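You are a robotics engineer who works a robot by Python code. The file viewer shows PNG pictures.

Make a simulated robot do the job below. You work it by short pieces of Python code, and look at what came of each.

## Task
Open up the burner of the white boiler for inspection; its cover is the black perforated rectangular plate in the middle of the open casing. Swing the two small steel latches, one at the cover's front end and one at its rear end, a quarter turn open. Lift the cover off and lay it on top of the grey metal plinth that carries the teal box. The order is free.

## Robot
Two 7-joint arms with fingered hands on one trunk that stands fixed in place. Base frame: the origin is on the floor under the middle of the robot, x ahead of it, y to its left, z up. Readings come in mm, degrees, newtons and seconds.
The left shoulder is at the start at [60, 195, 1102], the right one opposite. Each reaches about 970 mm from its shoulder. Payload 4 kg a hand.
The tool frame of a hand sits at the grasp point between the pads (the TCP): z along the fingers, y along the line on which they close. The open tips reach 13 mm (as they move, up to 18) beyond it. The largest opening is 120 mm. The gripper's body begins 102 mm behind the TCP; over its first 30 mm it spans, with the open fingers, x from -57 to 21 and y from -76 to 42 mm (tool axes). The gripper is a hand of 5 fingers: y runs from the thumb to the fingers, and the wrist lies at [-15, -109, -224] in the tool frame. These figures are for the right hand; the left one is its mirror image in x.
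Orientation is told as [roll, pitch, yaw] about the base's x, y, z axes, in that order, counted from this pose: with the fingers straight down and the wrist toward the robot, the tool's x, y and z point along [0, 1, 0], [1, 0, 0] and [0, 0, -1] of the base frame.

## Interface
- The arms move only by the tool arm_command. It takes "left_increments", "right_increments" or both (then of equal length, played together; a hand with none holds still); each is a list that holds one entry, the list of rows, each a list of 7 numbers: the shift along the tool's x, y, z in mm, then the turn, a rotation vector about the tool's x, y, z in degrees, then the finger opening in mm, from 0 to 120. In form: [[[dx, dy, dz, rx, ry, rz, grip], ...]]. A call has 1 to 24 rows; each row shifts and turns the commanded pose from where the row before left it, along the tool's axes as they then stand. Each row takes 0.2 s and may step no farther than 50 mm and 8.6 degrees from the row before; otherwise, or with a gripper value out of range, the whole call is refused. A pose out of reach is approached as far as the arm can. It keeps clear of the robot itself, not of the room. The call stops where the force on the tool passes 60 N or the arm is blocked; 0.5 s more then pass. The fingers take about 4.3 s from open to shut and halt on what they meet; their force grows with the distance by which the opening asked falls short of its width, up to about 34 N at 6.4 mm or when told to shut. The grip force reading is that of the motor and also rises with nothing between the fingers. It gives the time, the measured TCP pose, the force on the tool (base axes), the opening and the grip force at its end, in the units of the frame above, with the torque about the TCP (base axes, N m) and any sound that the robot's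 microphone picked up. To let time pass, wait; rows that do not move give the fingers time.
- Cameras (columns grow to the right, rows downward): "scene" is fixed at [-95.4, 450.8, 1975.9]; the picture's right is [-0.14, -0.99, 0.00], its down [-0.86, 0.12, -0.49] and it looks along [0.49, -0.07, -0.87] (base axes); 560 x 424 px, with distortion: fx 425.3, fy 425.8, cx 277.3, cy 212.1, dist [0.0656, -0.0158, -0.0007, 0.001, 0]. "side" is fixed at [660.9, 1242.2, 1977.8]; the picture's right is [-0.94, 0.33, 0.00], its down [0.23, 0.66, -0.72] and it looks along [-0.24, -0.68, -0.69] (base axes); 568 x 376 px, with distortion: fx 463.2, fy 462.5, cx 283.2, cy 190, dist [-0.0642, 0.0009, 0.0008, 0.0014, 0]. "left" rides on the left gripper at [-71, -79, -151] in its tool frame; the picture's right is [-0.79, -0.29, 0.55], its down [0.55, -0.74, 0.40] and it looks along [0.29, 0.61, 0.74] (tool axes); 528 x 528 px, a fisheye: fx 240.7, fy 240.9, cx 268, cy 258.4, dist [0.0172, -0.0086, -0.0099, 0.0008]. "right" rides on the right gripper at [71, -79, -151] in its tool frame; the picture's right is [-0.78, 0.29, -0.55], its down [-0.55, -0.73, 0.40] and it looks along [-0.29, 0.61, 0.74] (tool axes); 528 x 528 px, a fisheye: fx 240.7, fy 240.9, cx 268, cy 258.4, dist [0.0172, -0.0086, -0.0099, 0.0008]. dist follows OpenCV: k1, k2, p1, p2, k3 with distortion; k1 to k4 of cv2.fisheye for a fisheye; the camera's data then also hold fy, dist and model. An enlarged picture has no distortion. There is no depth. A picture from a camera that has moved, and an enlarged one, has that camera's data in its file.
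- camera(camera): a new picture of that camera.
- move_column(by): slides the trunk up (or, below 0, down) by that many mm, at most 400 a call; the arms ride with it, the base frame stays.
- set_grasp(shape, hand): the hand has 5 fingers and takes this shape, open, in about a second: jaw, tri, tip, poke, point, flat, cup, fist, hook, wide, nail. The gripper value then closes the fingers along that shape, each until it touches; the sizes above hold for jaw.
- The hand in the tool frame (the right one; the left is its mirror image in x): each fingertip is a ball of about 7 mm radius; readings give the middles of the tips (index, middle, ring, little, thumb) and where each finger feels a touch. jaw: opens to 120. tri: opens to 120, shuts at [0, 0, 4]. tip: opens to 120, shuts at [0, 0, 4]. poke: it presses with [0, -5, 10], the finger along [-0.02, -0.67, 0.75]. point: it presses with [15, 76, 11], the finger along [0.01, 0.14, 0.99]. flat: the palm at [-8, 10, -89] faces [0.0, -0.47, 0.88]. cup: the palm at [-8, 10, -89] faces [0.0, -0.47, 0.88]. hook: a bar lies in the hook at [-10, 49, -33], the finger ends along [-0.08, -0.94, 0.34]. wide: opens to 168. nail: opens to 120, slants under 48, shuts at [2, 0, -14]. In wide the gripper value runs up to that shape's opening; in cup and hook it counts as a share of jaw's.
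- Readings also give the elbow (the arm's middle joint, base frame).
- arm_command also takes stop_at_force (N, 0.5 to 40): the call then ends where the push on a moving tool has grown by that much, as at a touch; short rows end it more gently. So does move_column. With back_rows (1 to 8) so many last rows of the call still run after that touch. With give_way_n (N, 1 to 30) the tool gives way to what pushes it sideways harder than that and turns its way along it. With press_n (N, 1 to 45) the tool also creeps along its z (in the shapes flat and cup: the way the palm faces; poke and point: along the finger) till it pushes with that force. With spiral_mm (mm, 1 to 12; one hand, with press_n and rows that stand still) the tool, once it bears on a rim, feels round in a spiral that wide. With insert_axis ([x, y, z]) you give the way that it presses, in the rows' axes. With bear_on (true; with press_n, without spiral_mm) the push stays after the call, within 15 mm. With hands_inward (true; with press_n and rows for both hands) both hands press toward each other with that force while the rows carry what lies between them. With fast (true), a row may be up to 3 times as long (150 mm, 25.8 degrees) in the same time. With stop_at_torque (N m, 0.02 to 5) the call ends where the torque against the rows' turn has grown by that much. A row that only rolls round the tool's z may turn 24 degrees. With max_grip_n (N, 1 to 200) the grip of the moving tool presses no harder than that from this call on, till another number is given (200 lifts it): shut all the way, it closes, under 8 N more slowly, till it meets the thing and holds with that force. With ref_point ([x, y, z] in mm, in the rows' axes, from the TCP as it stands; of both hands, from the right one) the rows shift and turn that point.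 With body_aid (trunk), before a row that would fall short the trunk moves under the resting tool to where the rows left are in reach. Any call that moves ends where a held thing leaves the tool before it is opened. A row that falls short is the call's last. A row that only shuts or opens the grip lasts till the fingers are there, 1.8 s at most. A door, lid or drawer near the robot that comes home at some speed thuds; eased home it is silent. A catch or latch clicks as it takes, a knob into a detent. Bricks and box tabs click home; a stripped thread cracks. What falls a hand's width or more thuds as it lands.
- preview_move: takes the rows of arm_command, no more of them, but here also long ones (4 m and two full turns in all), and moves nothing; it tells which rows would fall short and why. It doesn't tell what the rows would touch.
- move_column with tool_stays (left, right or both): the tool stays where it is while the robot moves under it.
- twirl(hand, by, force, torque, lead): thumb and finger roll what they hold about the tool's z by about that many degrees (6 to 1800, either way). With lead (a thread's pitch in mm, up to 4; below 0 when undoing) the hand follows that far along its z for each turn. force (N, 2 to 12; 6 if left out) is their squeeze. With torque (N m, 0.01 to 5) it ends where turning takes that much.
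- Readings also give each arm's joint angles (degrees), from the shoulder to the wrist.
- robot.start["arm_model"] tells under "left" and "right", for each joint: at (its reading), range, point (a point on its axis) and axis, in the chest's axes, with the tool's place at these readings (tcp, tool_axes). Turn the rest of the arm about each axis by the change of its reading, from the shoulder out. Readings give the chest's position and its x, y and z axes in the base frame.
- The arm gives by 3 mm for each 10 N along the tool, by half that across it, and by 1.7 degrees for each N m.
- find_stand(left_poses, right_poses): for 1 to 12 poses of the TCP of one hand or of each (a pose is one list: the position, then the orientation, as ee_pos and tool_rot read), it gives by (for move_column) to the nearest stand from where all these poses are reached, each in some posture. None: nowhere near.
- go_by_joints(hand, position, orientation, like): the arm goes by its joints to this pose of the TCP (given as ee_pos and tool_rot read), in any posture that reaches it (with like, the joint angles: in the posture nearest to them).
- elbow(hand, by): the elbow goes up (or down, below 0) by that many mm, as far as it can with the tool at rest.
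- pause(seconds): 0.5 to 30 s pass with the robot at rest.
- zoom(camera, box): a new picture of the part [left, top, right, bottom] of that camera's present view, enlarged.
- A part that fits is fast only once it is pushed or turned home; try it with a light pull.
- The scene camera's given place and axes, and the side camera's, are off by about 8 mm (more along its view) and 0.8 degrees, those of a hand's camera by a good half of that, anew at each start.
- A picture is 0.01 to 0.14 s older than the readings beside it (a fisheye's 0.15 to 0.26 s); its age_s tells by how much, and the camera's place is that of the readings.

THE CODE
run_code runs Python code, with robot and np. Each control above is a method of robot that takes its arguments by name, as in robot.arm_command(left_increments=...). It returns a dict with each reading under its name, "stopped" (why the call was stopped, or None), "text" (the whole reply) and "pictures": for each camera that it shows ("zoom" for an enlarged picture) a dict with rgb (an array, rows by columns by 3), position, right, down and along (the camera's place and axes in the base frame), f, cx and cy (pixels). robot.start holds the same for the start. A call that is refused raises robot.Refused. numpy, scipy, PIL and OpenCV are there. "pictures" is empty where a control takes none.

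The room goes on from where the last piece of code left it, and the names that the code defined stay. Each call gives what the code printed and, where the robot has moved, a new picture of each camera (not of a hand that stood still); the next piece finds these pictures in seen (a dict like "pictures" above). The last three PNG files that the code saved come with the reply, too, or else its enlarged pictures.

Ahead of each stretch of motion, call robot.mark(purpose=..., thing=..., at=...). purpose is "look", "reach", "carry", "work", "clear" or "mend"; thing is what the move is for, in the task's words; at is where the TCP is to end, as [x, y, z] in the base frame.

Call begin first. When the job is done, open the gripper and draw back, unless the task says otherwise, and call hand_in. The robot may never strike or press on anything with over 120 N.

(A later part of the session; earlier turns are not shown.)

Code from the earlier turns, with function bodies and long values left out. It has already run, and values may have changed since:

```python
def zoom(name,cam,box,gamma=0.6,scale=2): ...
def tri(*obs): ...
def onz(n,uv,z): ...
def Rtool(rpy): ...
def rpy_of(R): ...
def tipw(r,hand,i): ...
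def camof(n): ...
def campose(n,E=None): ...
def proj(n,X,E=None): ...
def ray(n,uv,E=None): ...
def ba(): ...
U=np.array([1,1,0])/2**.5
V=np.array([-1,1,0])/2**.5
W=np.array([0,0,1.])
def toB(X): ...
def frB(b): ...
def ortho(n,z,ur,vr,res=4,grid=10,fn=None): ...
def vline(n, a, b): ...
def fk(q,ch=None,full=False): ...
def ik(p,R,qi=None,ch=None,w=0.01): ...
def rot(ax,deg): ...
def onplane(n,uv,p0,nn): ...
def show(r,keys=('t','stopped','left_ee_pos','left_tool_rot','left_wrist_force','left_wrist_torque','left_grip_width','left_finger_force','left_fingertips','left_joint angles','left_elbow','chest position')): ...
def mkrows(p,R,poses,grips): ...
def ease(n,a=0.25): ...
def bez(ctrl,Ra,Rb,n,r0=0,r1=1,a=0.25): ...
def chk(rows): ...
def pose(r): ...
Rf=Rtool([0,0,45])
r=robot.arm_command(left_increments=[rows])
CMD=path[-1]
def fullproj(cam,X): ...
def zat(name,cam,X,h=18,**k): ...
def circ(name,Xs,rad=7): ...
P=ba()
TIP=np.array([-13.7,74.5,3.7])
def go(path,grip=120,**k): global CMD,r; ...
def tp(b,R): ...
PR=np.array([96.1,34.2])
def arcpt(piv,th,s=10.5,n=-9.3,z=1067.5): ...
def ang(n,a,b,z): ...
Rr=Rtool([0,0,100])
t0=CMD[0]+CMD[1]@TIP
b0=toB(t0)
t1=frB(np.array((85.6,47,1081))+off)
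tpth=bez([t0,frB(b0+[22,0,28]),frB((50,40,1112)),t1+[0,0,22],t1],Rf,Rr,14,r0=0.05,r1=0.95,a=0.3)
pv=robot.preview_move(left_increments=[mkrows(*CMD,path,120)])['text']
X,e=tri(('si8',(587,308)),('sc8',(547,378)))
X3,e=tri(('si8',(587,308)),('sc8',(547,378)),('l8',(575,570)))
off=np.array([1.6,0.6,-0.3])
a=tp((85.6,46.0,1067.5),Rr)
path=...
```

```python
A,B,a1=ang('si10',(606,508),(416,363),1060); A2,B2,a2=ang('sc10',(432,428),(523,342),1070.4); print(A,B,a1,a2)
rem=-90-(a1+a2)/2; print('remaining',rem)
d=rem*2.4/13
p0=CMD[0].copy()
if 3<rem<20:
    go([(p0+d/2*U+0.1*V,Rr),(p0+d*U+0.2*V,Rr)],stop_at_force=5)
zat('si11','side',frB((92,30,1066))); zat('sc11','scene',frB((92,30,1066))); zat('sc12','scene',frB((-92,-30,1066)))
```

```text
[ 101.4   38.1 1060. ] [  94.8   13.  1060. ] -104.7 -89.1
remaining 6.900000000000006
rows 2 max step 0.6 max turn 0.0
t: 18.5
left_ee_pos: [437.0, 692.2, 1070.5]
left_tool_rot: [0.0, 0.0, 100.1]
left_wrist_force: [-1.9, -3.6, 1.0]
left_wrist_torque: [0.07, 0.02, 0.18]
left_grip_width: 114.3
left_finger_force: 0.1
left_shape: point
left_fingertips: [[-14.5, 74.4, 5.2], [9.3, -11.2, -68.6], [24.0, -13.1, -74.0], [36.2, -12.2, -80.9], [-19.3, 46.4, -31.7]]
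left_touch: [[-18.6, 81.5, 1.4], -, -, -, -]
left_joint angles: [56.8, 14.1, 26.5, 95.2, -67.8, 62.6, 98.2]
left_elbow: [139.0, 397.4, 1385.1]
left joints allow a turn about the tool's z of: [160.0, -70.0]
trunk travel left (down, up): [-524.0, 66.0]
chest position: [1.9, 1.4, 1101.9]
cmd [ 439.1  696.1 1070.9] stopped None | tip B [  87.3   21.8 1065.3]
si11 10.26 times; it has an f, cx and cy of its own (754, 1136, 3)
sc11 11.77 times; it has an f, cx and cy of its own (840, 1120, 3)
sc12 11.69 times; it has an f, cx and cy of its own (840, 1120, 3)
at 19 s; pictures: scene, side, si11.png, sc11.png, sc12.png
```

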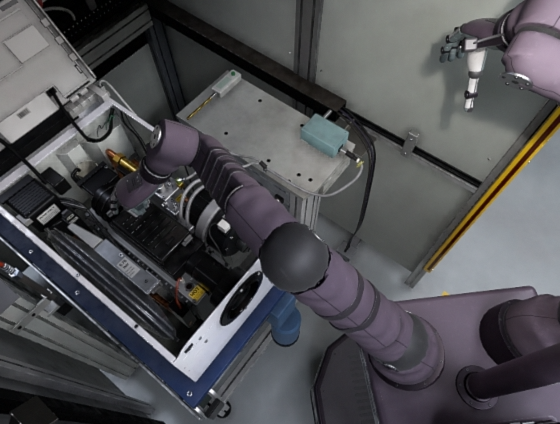

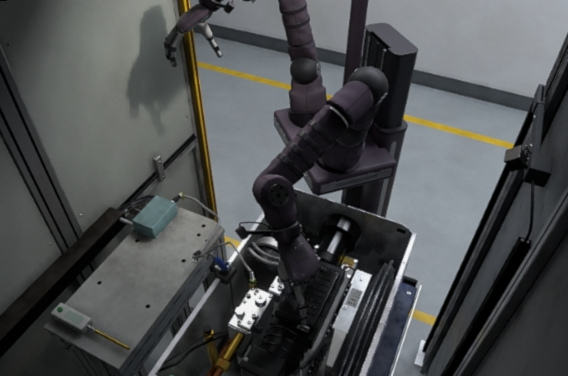

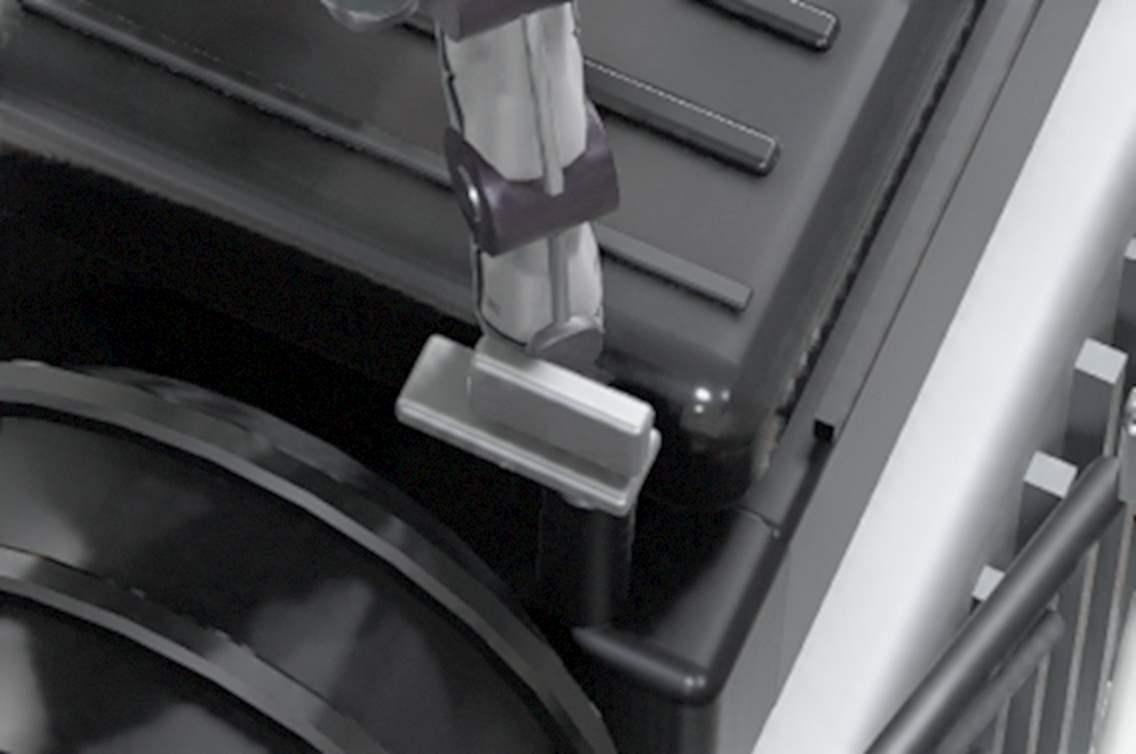

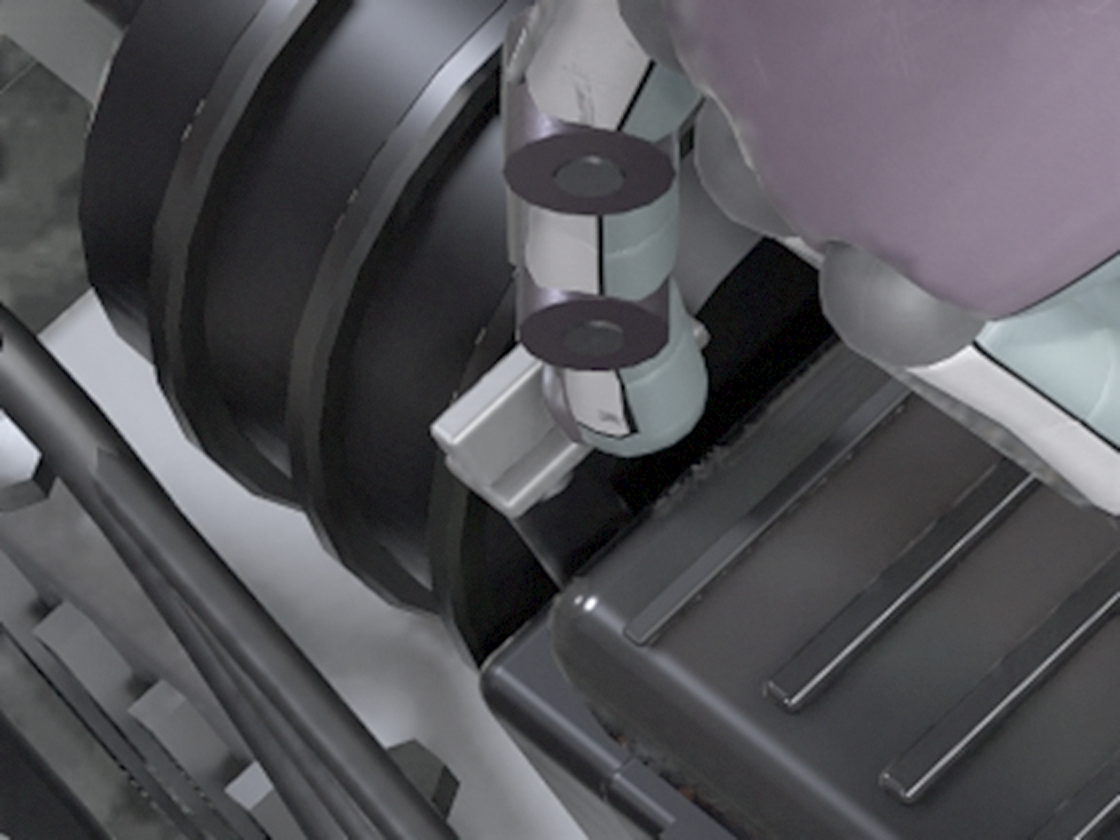

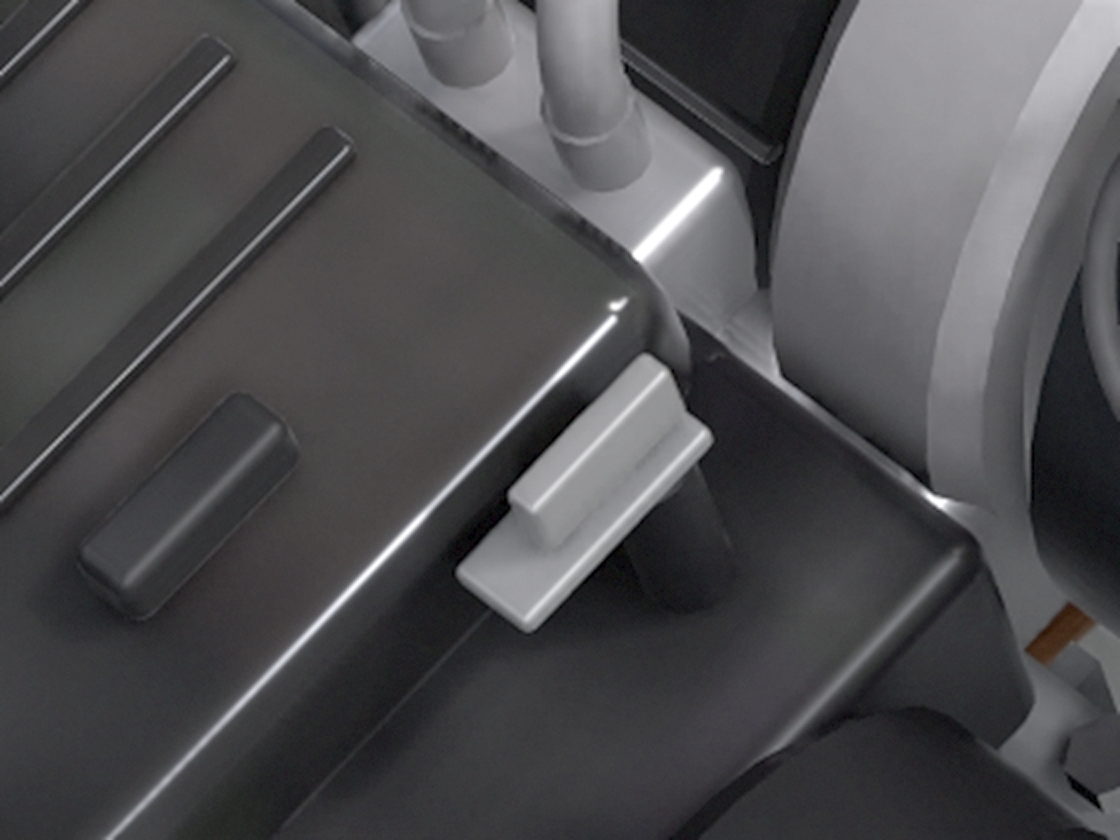

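```python
print(ang('si11',(626,502),(398,404),1060), ang('sc12',(711,436),(528,625),1060))
Rc=Rtool([0,0,135.1])
t0=CMD[0]+CMD[1]@TIP; b0=toB(t0)
pc_h=frB((3.5,-1.5,1092)); t1=pc_h+Rc@TIP
tpth=bez([t0,frB(b0+[-20,0,24]),t1+[0,0,4],t1],Rr,Rc,9,r0=0.03,r1=1,a=0.3)
path=[(t-R_@TIP,R_) for t,R_ in tpth]
print([toB(t).tolist() for t,_ in tpth])
pv=robot.preview_move(left_increments=[mkrows(*CMD,path+[(frB((3.5,-1.5,1051)),Rc),(frB((3.5,-1.5,1110)),Rc)],120)])['text']; print(pv)
if pv.startswith('every row'):
    robot.mark(purpose='reach',thing='burner cover',at=[float(x) for x in frB((3.5,-1.5,1051)).round()])
    go(path)
    r=robot.set_grasp(shape='jaw',hand='left'); show(r)
    TT=[tipw(r,'left',i) for i in range(5)]; print([toB(t).tolist() for t in TT])
    zat('si13','side',frB((0,0,1075)),h=36); circ('si13',TT); zat('sc13','scene',frB((0,0,1075)),h=36); circ('sc13',TT); zoom('l13','left',[180,230,380,450]); circ('l13',TT)
```

```text
(array([  99.9,   39.6, 1060. ]), array([ 100.1,   13.2, 1060. ]), -89.6) (array([-100.7,  -39.6, 1060. ]), array([-100.5,  -13.5, 1060. ]), 89.6)
[[89.2, 23.6, 1069.3], [82.9, 25.2, 1074.6], [71.7, 30.8, 1080.9], [59.6, 38.6, 1085.3], [47.6, 47.4, 1088.1], [35.8, 56.8, 1089.7], [25.2, 65.8, 1090.1], [18.9, 71.4, 1089.4], [17.1, 73.0, 1088.3]]
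every row is in reach
left fingertips at the last pose, as now bent (base frame): [[351.0, 754.0, 1106.0], [396.0, 677.0, 1179.0], [387.0, 665.0, 1185.0], [378.0, 657.0, 1191.0], [376.0, 738.0, 1142.0]]
rows 9 max step 8.6 max turn 5.7
t: 20.7
left_ee_pos: [395.5, 690.8, 1093.5]
left_tool_rot: [0.0, 0.0, 135.2]
left_wrist_force: [0.4, 0.0, 0.1]
left_wrist_torque: [-0.03, -0.04, 0.0]
left_grip_width: 114.3
left_finger_force: 0.0
left_shape: point
left_fingertips: [[-14.8, 75.0, 4.1], [9.3, -11.2, -68.6], [24.0, -13.1, -74.0], [36.2, -12.2, -80.9], [-19.3, 46.4, -31.7]]
left_joint angles: [53.5, 17.8, 25.9, 85.2, -60.4, 87.3, 119.7]
left_elbow: [154.9, 402.0, 1371.5]
left joints allow a turn about the tool's z of: [200.0, -40.0]
trunk travel left (down, up): [-524.0, 66.0]
chest position: [2.2, 1.9, 1101.6]
cmd [ 395.4  692.3 1092. ] stopped None | tip B [  17.    72.5 1089.4]
t: 21.6
left_ee_pos: [395.4, 690.8, 1093.4]
left_tool_rot: [0.0, 0.0, 135.1]
left_wrist_force: [0.3, 0.8, 0.3]
left_wrist_torque: [0.0, 0.01, 0.01]
left_grip_width: 107.8
left_finger_force: 0.1
left_shape: jaw
left_fingertips: [[-5.8, 67.9, 5.1], [11.2, 56.4, 4.2], [28.5, 62.2, 1.3], [46.4, 57.6, -12.7], [-0.3, -60.4, 4.3]]
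left_joint angles: [53.5, 17.8, 25.9, 85.2, -60.4, 87.3, 119.7]
left_elbow: [156.7, 401.4, 1370.3]
trunk travel left (down, up): [-524.0, 66.0]
chest position: [2.1, 1.8, 1101.6]
[[8.1, 65.4, 1088.3], [-8.9, 53.9, 1089.2], [-26.2, 59.6, 1092.1], [-44.1, 55.0, 1106.1], [2.8, -62.9, 1089.1]]
si13 5.17 times; it has an f, cx and cy of its own (754, 1136, 3)
si13 [830. 480.] 32
si13 [809. 398.] 32
si13 [863. 340.] 32
si13 [878. 235.] 32
si13 [306. 244.] 31
sc13 5.86 times; it has an f, cx and cy of its own (840, 1120, 3)
sc13 [260. 608.] 36
sc13 [364. 612.] 36
sc13 [400. 678.] 37
sc13 [462. 684.] 37
sc13 [753. 162.] 35
l13 1.74 times; it has an f, cx and cy of its own (1056, 1056, 3)
l13 [413.  73.] 26
l13 [373. 140.] 27
l13 [314. 156.] 26
l13 [230. 188.] 27
l13 [585. 616.] 41
at 22 s; pictures: scene, left, side, si13.png, sc13.png, l13.png
```

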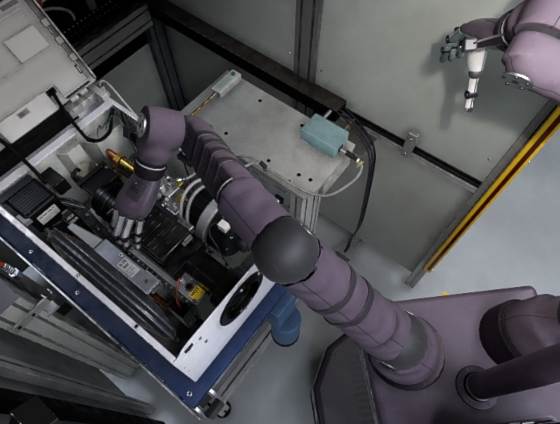

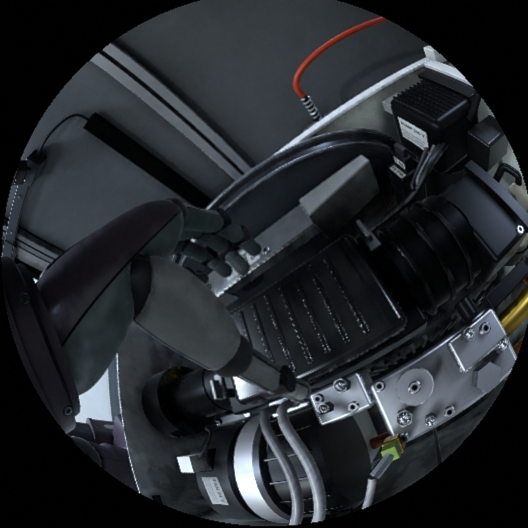

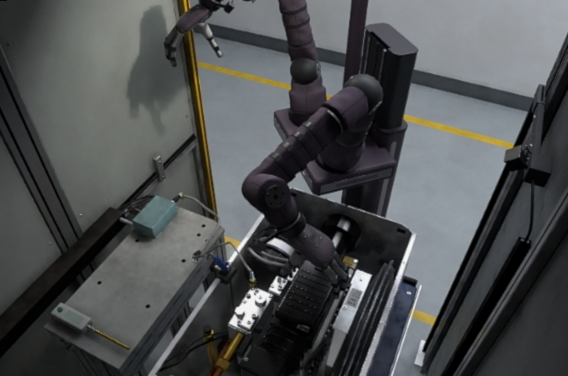

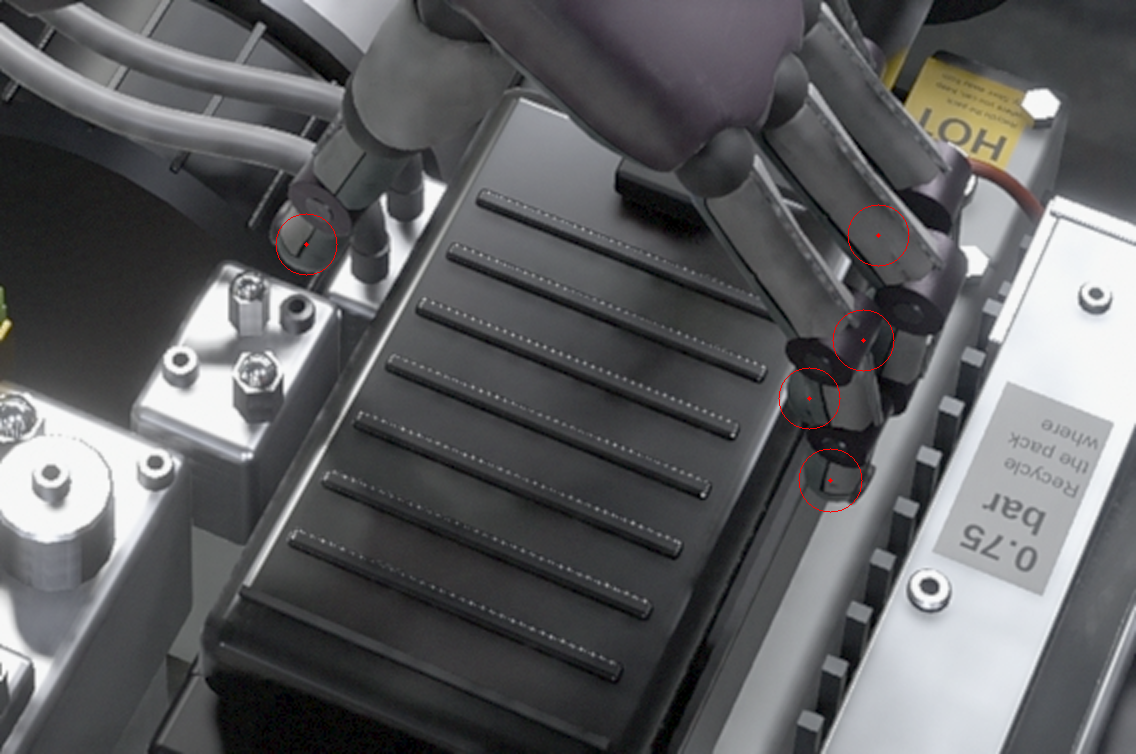

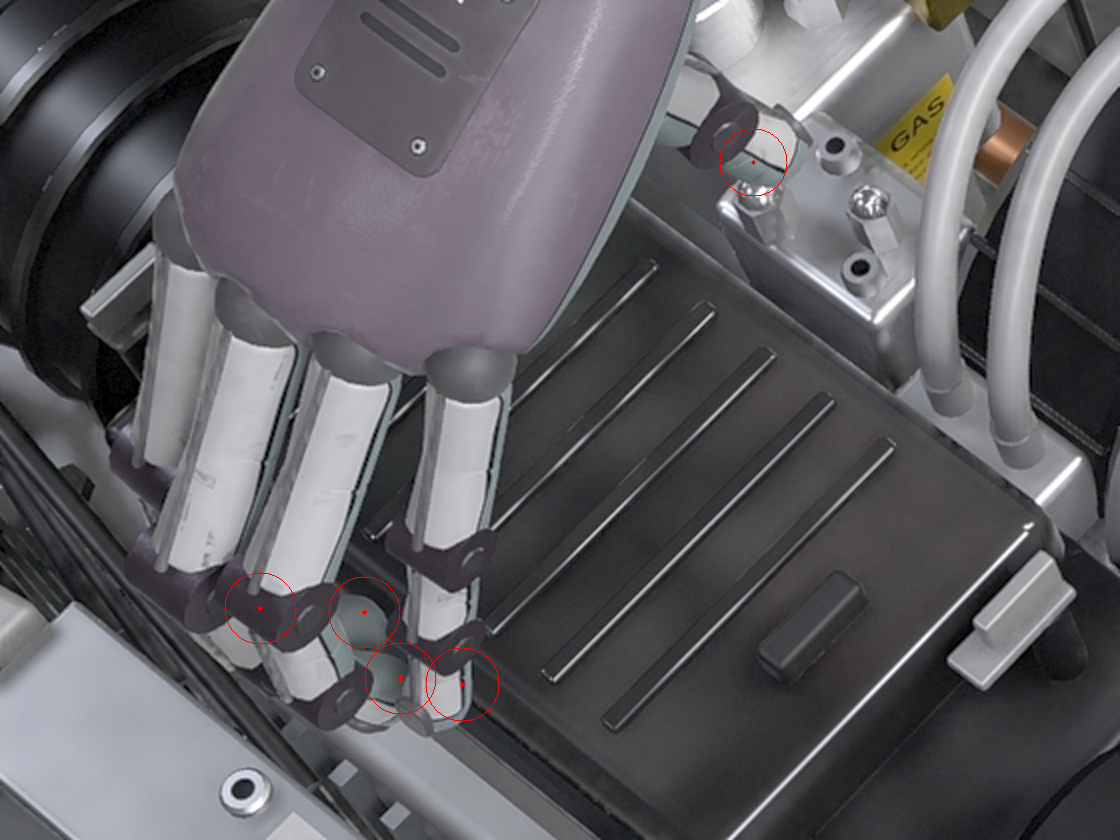

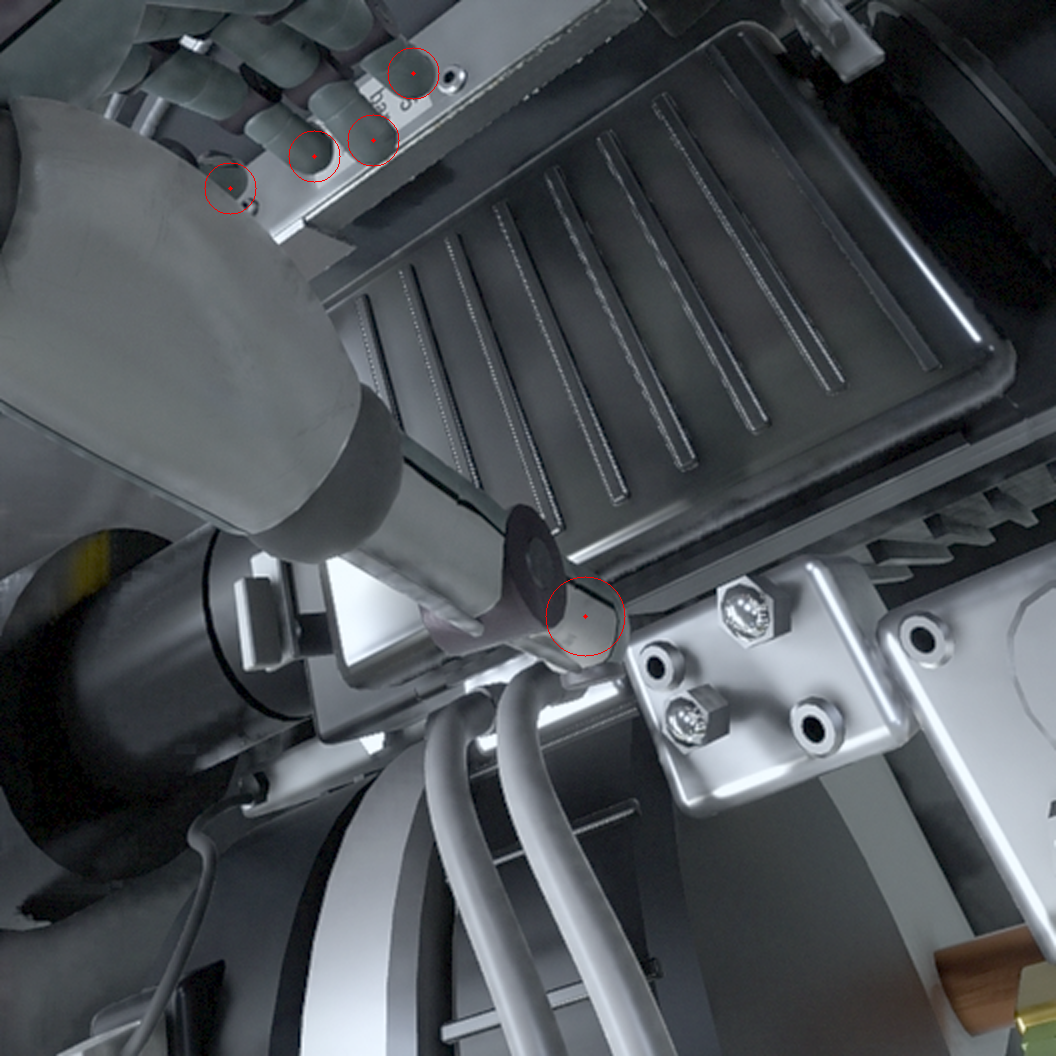

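```python
go(bez([CMD[0],frB((4,-0.3,1068))],Rc,Rc,4),grip=110,stop_at_force=6)
TT=[tipw(r,'left',i) for i in range(5)]; print([toB(t).tolist() for t in TT])
zat('si14','side',frB((0,0,1060)),h=26); circ('si14',TT); zat('sc14','scene',frB((0,0,1060)),h=30); circ('sc14',TT); zoom('l14','left',[260,340,370,440]); circ('l14',TT)
```

```text
rows 4 max step 8.0 max turn 0.0
t: 23.4
left_ee_pos: [393.7, 691.7, 1070.1]
left_tool_rot: [0.0, 0.0, 135.1]
left_wrist_force: [-0.4, -0.6, 0.2]
left_wrist_torque: [0.02, 0.01, 0.01]
left_grip_width: 106.7
left_finger_force: 0.0
left_shape: jaw
left_fingertips: [[-5.7, 61.8, 4.6], [11.0, 61.5, 4.9], [26.2, 63.2, -0.3], [42.1, 59.7, -13.7], [0.5, -62.4, 2.9]]
left_joint angles: [53.8, 18.4, 25.0, 87.8, -60.9, 84.7, 121.8]
left_elbow: [156.5, 405.3, 1367.3]
left joints allow a turn about the tool's z of: [80.0, -50.0]
trunk travel left (down, up): [-524.0, 66.0]
chest position: [2.1, 1.8, 1101.6]
cmd [ 394.9  693.5 1068. ] stopped None | tip B [   7.5   61.1 1065.5]
[[7.5, 61.1, 1065.5], [-9.2, 60.8, 1065.2], [-24.4, 62.5, 1070.4], [-40.3, 58.9, 1083.8], [1.5, -63.1, 1067.2]]
si14 7.16 times; it has an f, cx and cy of its own (754, 1136, 3)
si14 [909. 528.] 44
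si14 [945. 447.] 44
si14 [991. 360.] 43
si14 [1013.  230.] 43
si14 [221. 208.] 42
sc14 7.03 times; it has an f, cx and cy of its own (840, 1120, 3)
sc14 [254. 645.] 43
sc14 [326. 701.] 43
sc14 [374. 749.] 43
sc14 [435. 756.] 44
sc14 [815. 136.] 41
l14 3.31 times; it has an f, cx and cy of its own (1056, 1056, 3)
l14 [  26. -593.] 51
l14 [ -62. -524.] 50
l14 [-169. -487.] 50
l14 [-315. -438.] 51
l14 [332. 435.] 78
at 23 s; pictures: scene, left, side, si14.png, sc14.png, l14.png
```

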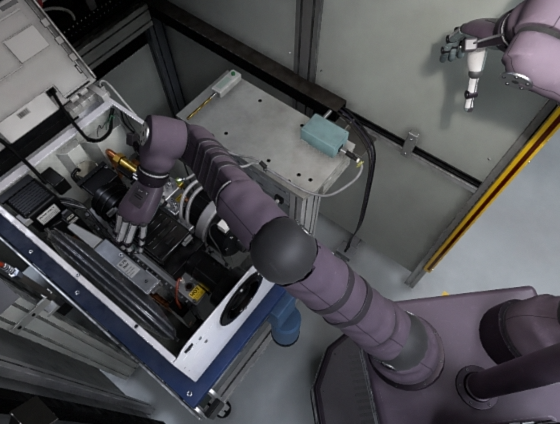

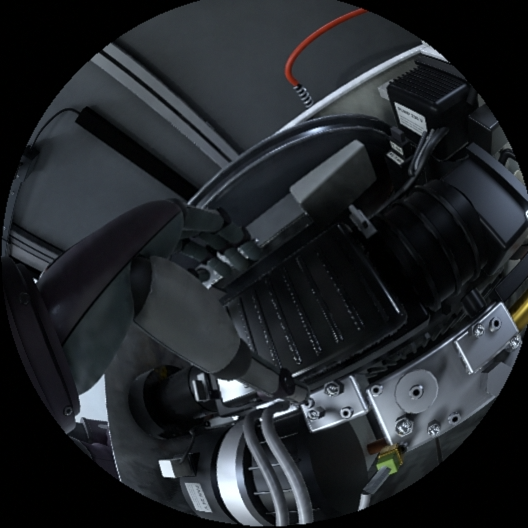

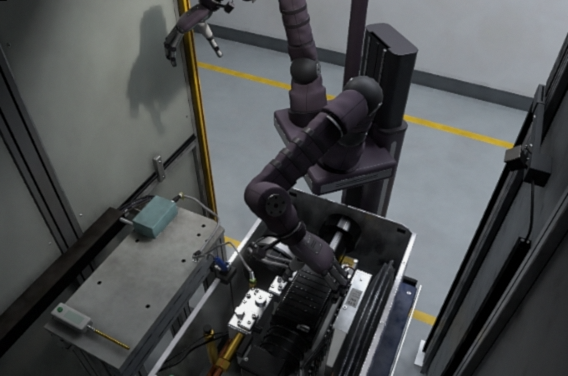

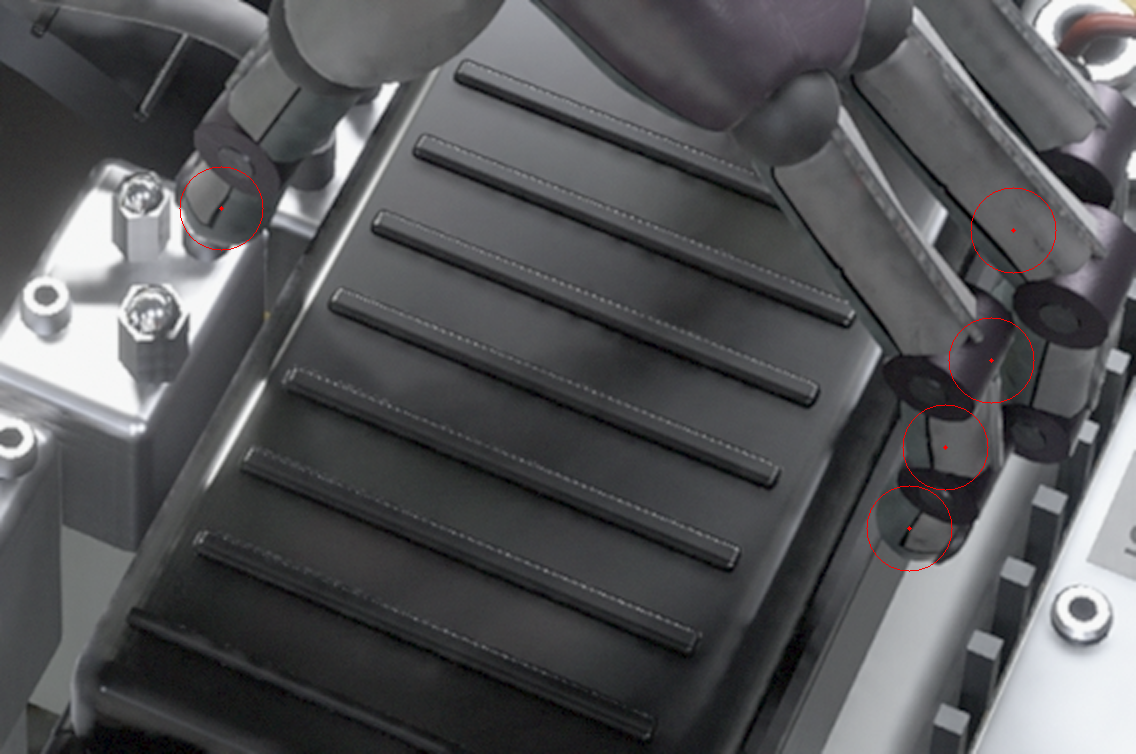

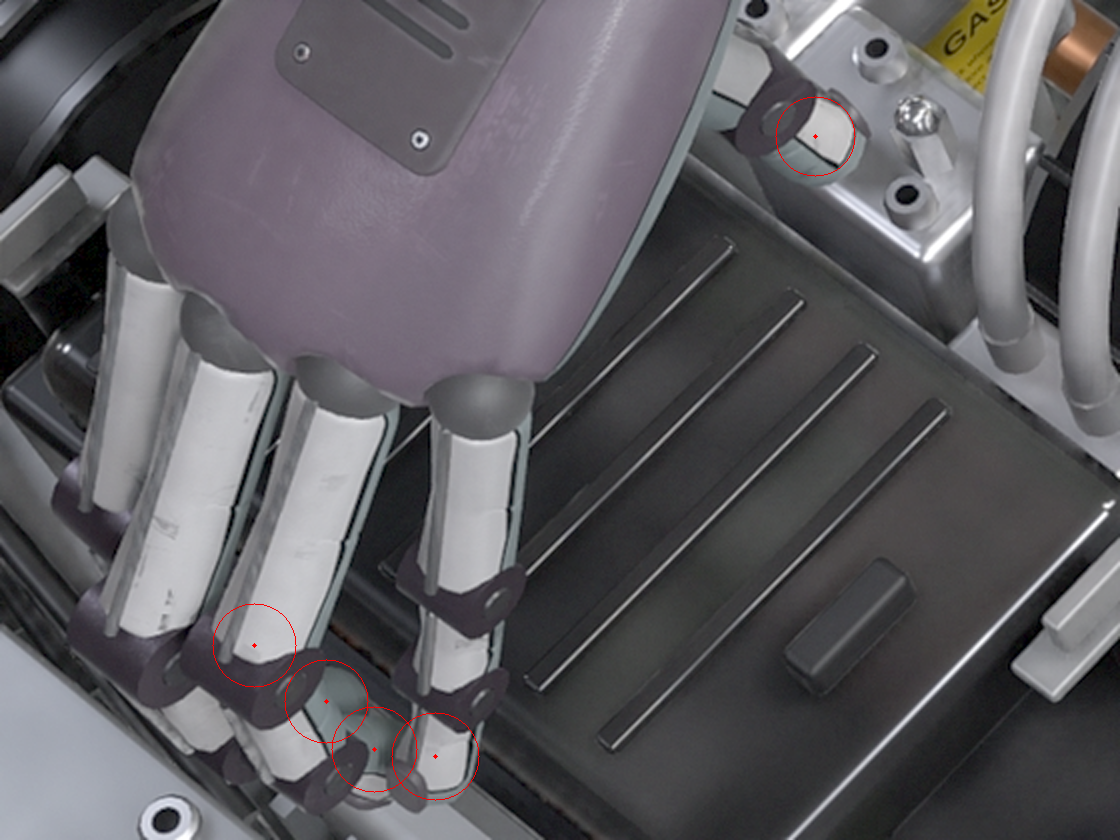

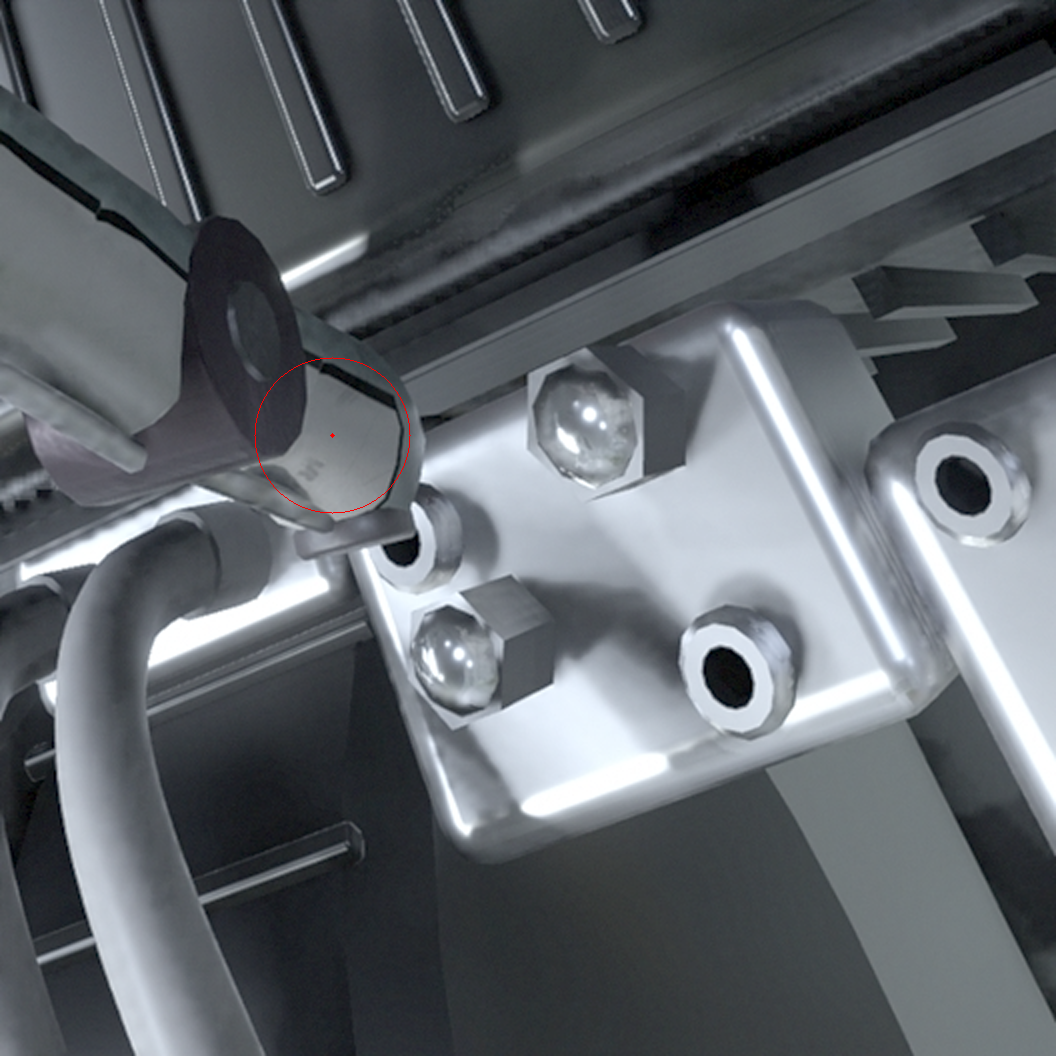

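```python
pg=CMD[0]+1.0*U-0.6*V-17.5*W
go(bez([CMD[0],pg],Rc,Rc,4),grip=[110,106,106,106],stop_at_force=5)
print([toB(tipw(r,'left',i)).tolist() for i in range(5)])
if r['stopped'] is None:
    go([CMD]*3,grip=86,max_grip_n=28)
TT=[tipw(r,'left',i) for i in range(5)]; print([toB(t).tolist() for t in TT])
zat('si15','side',frB((0,0,1055)),h=40); zat('sc15','scene',frB((0,0,1055)),h=36); zoom('l15','left',[200,230,400,430])
```

```text
rows 4 max step 5.8 max turn 0.0
t: 24.9
left_ee_pos: [394.9, 691.8, 1050.9]
left_tool_rot: [0.0, 0.1, 135.1]
left_wrist_force: [0.7, -0.4, 0.9]
left_wrist_torque: [-0.05, -0.05, -0.01]
left_grip_width: 106.2
left_finger_force: 0.1
left_shape: jaw
left_fingertips: [[-5.5, 60.2, 4.6], [11.3, 59.3, 5.2], [27.3, 61.2, 0.5], [42.6, 61.2, -14.6], [0.2, -62.3, 3.9]]
left_touch: [-, -, -, -, [-0.4, -53.1, -2.8]]
left_joint angles: [53.9, 19.4, 24.2, 89.0, -61.4, 82.9, 123.4]
left_elbow: [160.1, 410.4, 1363.5]
left joints allow a turn about the tool's z of: [80.0, -50.0]
trunk travel left (down, up): [-524.0, 66.0]
chest position: [2.1, 1.7, 1101.7]
cmd [ 396.1  693.8 1050.5] stopped None | tip B [   8.2   58.7 1046.2]
[[8.2, 58.7, 1046.2], [-8.6, 57.8, 1045.6], [-24.6, 59.7, 1050.3], [-39.9, 59.7, 1065.4], [2.7, -63.8, 1047.1]]
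rows 3 max step 0.0 max turn 0.0
t: 26.4
left_ee_pos: [395.8, 690.6, 1051.6]
left_tool_rot: [0.1, -0.2, 134.7]
left_wrist_force: [1.5, -0.1, 0.3]
left_mean force: [0.13, -0.09, 0.64]
left_wrist_torque: [0.11, 0.06, -0.08]
left_grip_width: 97.9
left_finger_force: 28.3
left_shape: jaw
left_fingertips: [[-5.8, 53.2, 4.9], [12.4, 54.2, 5.1], [28.5, 53.0, -0.2], [41.5, 51.5, -15.0], [-0.2, -57.2, 4.4]]
left_touch: [[-6.2, 49.0, 5.5], [11.2, 49.6, 5.2], [28.1, 48.9, -0.4], -, [-1.0, -50.6, -4.1]]
left_joint angles: [53.8, 19.4, 24.2, 89.2, -61.6, 82.9, 123.3]
left_elbow: [159.4, 408.3, 1365.7]
left joints allow a turn about the tool's z of: [80.0, -50.0]
trunk travel left (down, up): [-524.0, 66.0]
chest position: [2.3, 1.6, 1101.6]
cmd [ 396.1  693.8 1050.5] stopped None | tip B [   8.6   50.2 1046.9]
[[8.6, 50.2, 1046.9], [-9.6, 51.3, 1046.7], [-25.7, 50.2, 1052.0], [-38.6, 48.7, 1066.9], [2.5, -60.1, 1047.0]]
si15 4.65 times; it has an f, cx and cy of its own (754, 1136, 3)
sc15 5.86 times; it has an f, cx and cy of its own (840, 1120, 3)
l15 1.96 times; it has an f, cx and cy of its own (1056, 1056, 3)
at 26 s; pictures: scene, left, side, si15.png, sc15.png, l15.png
```

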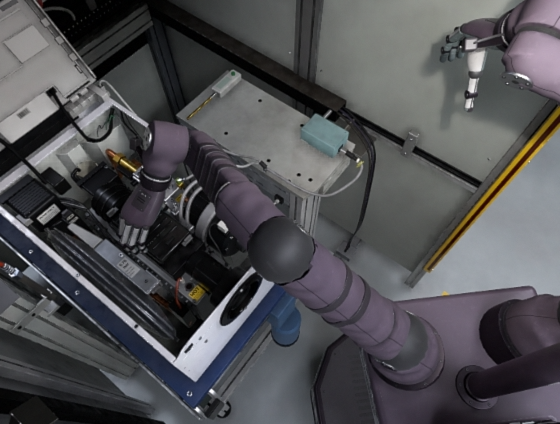

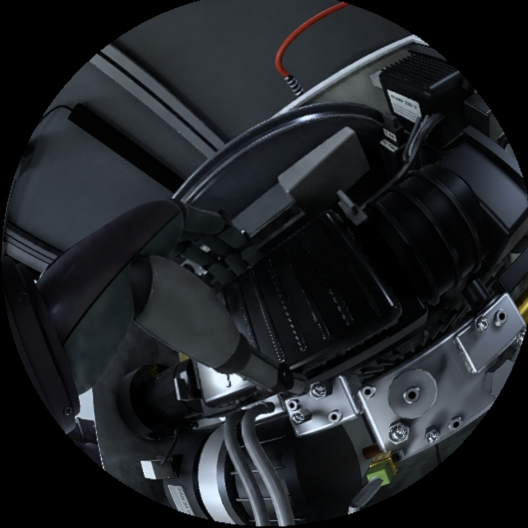

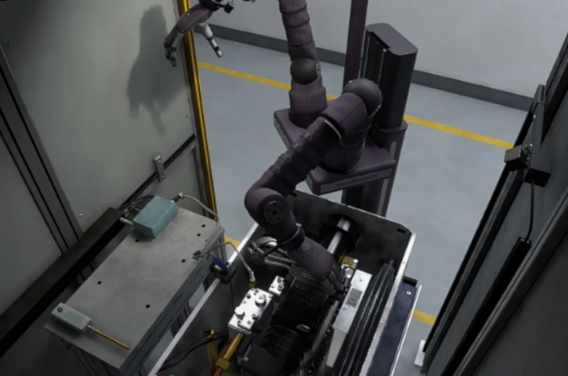

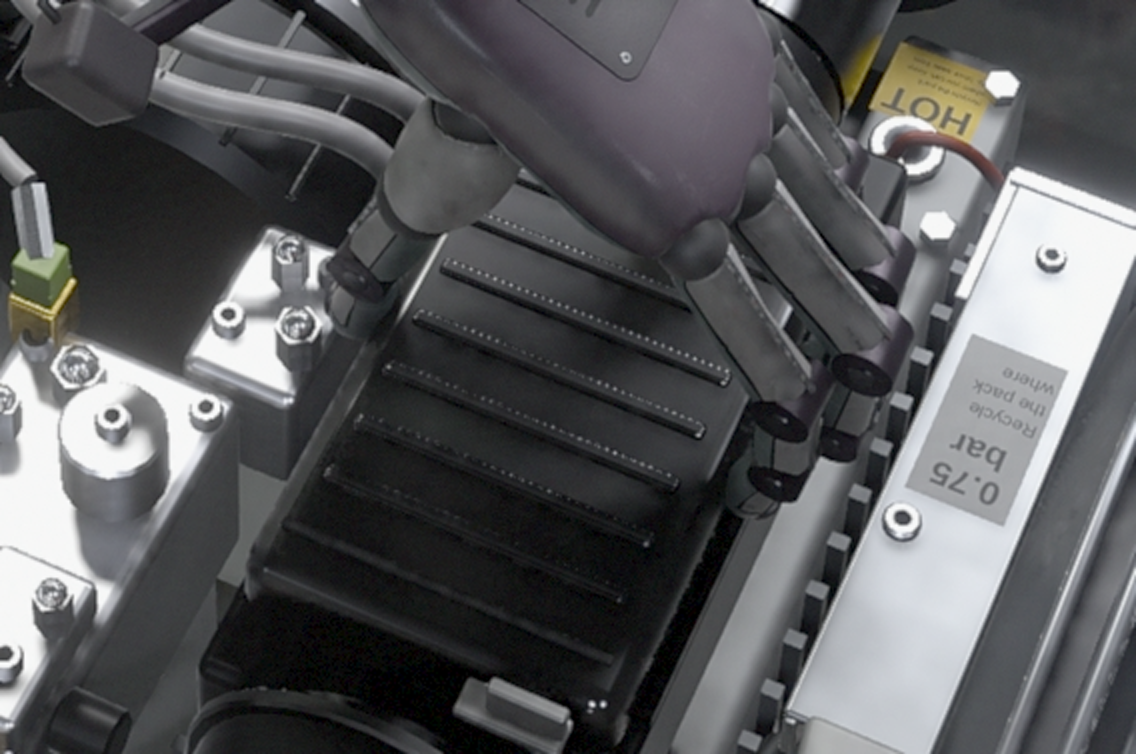

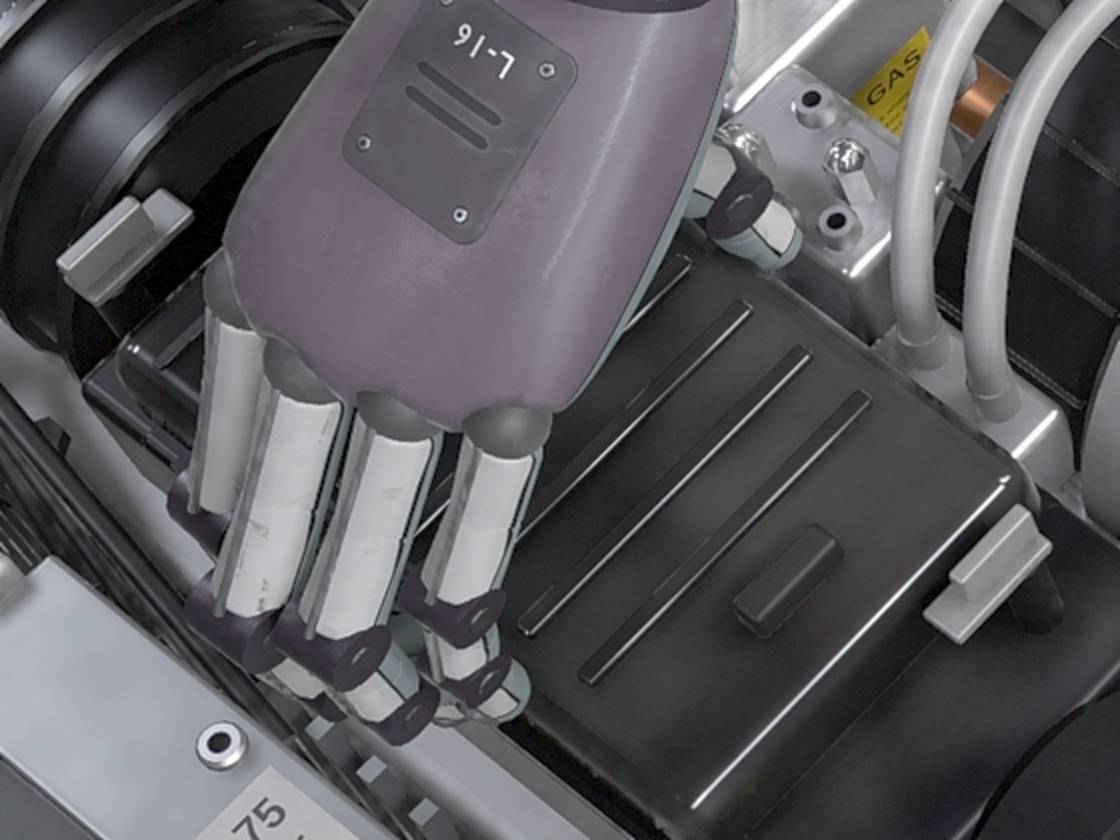

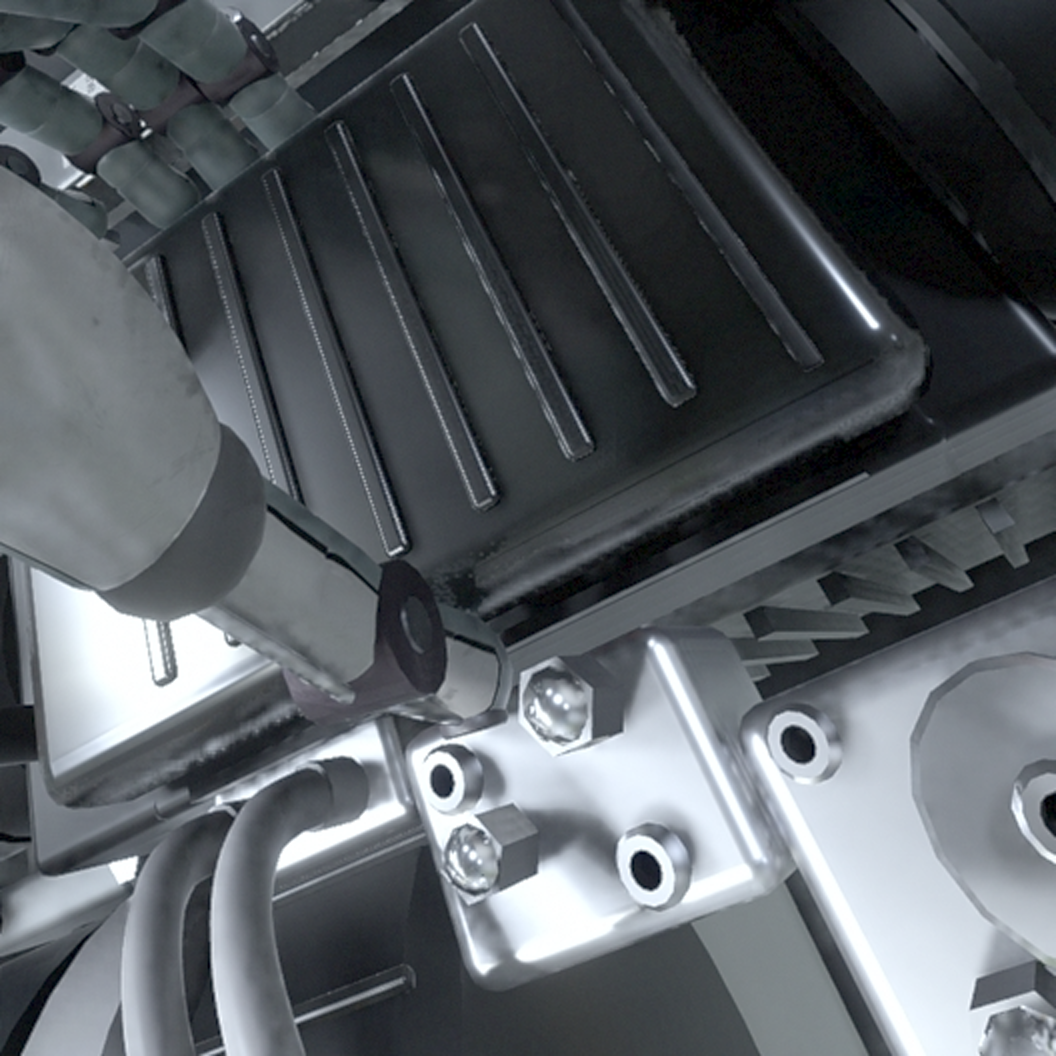

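```python
Rp=Rtool([0,0,45.1]); pp=frB((85,-488,917))
robot.mark(purpose='carry',thing='burner cover',at=[float(x) for x in pp.round()])
rg=r
go(bez([CMD[0],CMD[0]+50*W],Rc,Rc,8),grip=86,stop_at_force=14)
zat('si16','side',frB((0,0,1075)),h=50); zat('sc16','scene',frB((0,0,1075)),h=44); zoom('l16','left',[200,230,400,430])
```

```text
rows 8 max step 8.3 max turn 0.0
t: 29.0
left_ee_pos: [396.2, 694.4, 1101.5]
left_tool_rot: [0.1, 0.0, 135.0]
left_wrist_force: [0.4, -0.2, -1.3]
left_wrist_torque: [-0.01, 0.0, -0.01]
left_grip_width: 97.9
left_finger_force: 27.9
left_shape: jaw
left_fingertips: [[-5.8, 53.2, 4.9], [10.2, 52.5, 5.1], [27.7, 53.9, 0.1], [41.5, 51.5, -15.0], [1.5, -56.7, 5.1]]
left_touch: [[-5.8, 49.3, 4.5], [10.7, 49.2, 4.3], [26.6, 49.1, -0.4], -, [0.5, -50.7, -4.9]]
left_joint angles: [52.0, 17.6, 24.3, 84.0, -59.9, 87.8, 118.6]
left_elbow: [160.1, 403.1, 1373.0]
left joints allow a turn about the tool's z of: [200.0, -40.0]
trunk travel left (down, up): [-524.0, 66.0]
chest position: [2.2, 1.9, 1101.6]
heard: pop
cmd [ 396.1  693.8 1100.5] stopped None | tip B [  11.3   52.7 1096.6]
si16 3.72 times; it has an f, cx and cy of its own (754, 1136, 3)
sc16 4.79 times; it has an f, cx and cy of its own (840, 1120, 3)
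l16 1.96 times; it has an f, cx and cy of its own (1056, 1056, 3)
at 29 s; pictures: scene, left, side, si16.png, sc16.png, l16.png
```

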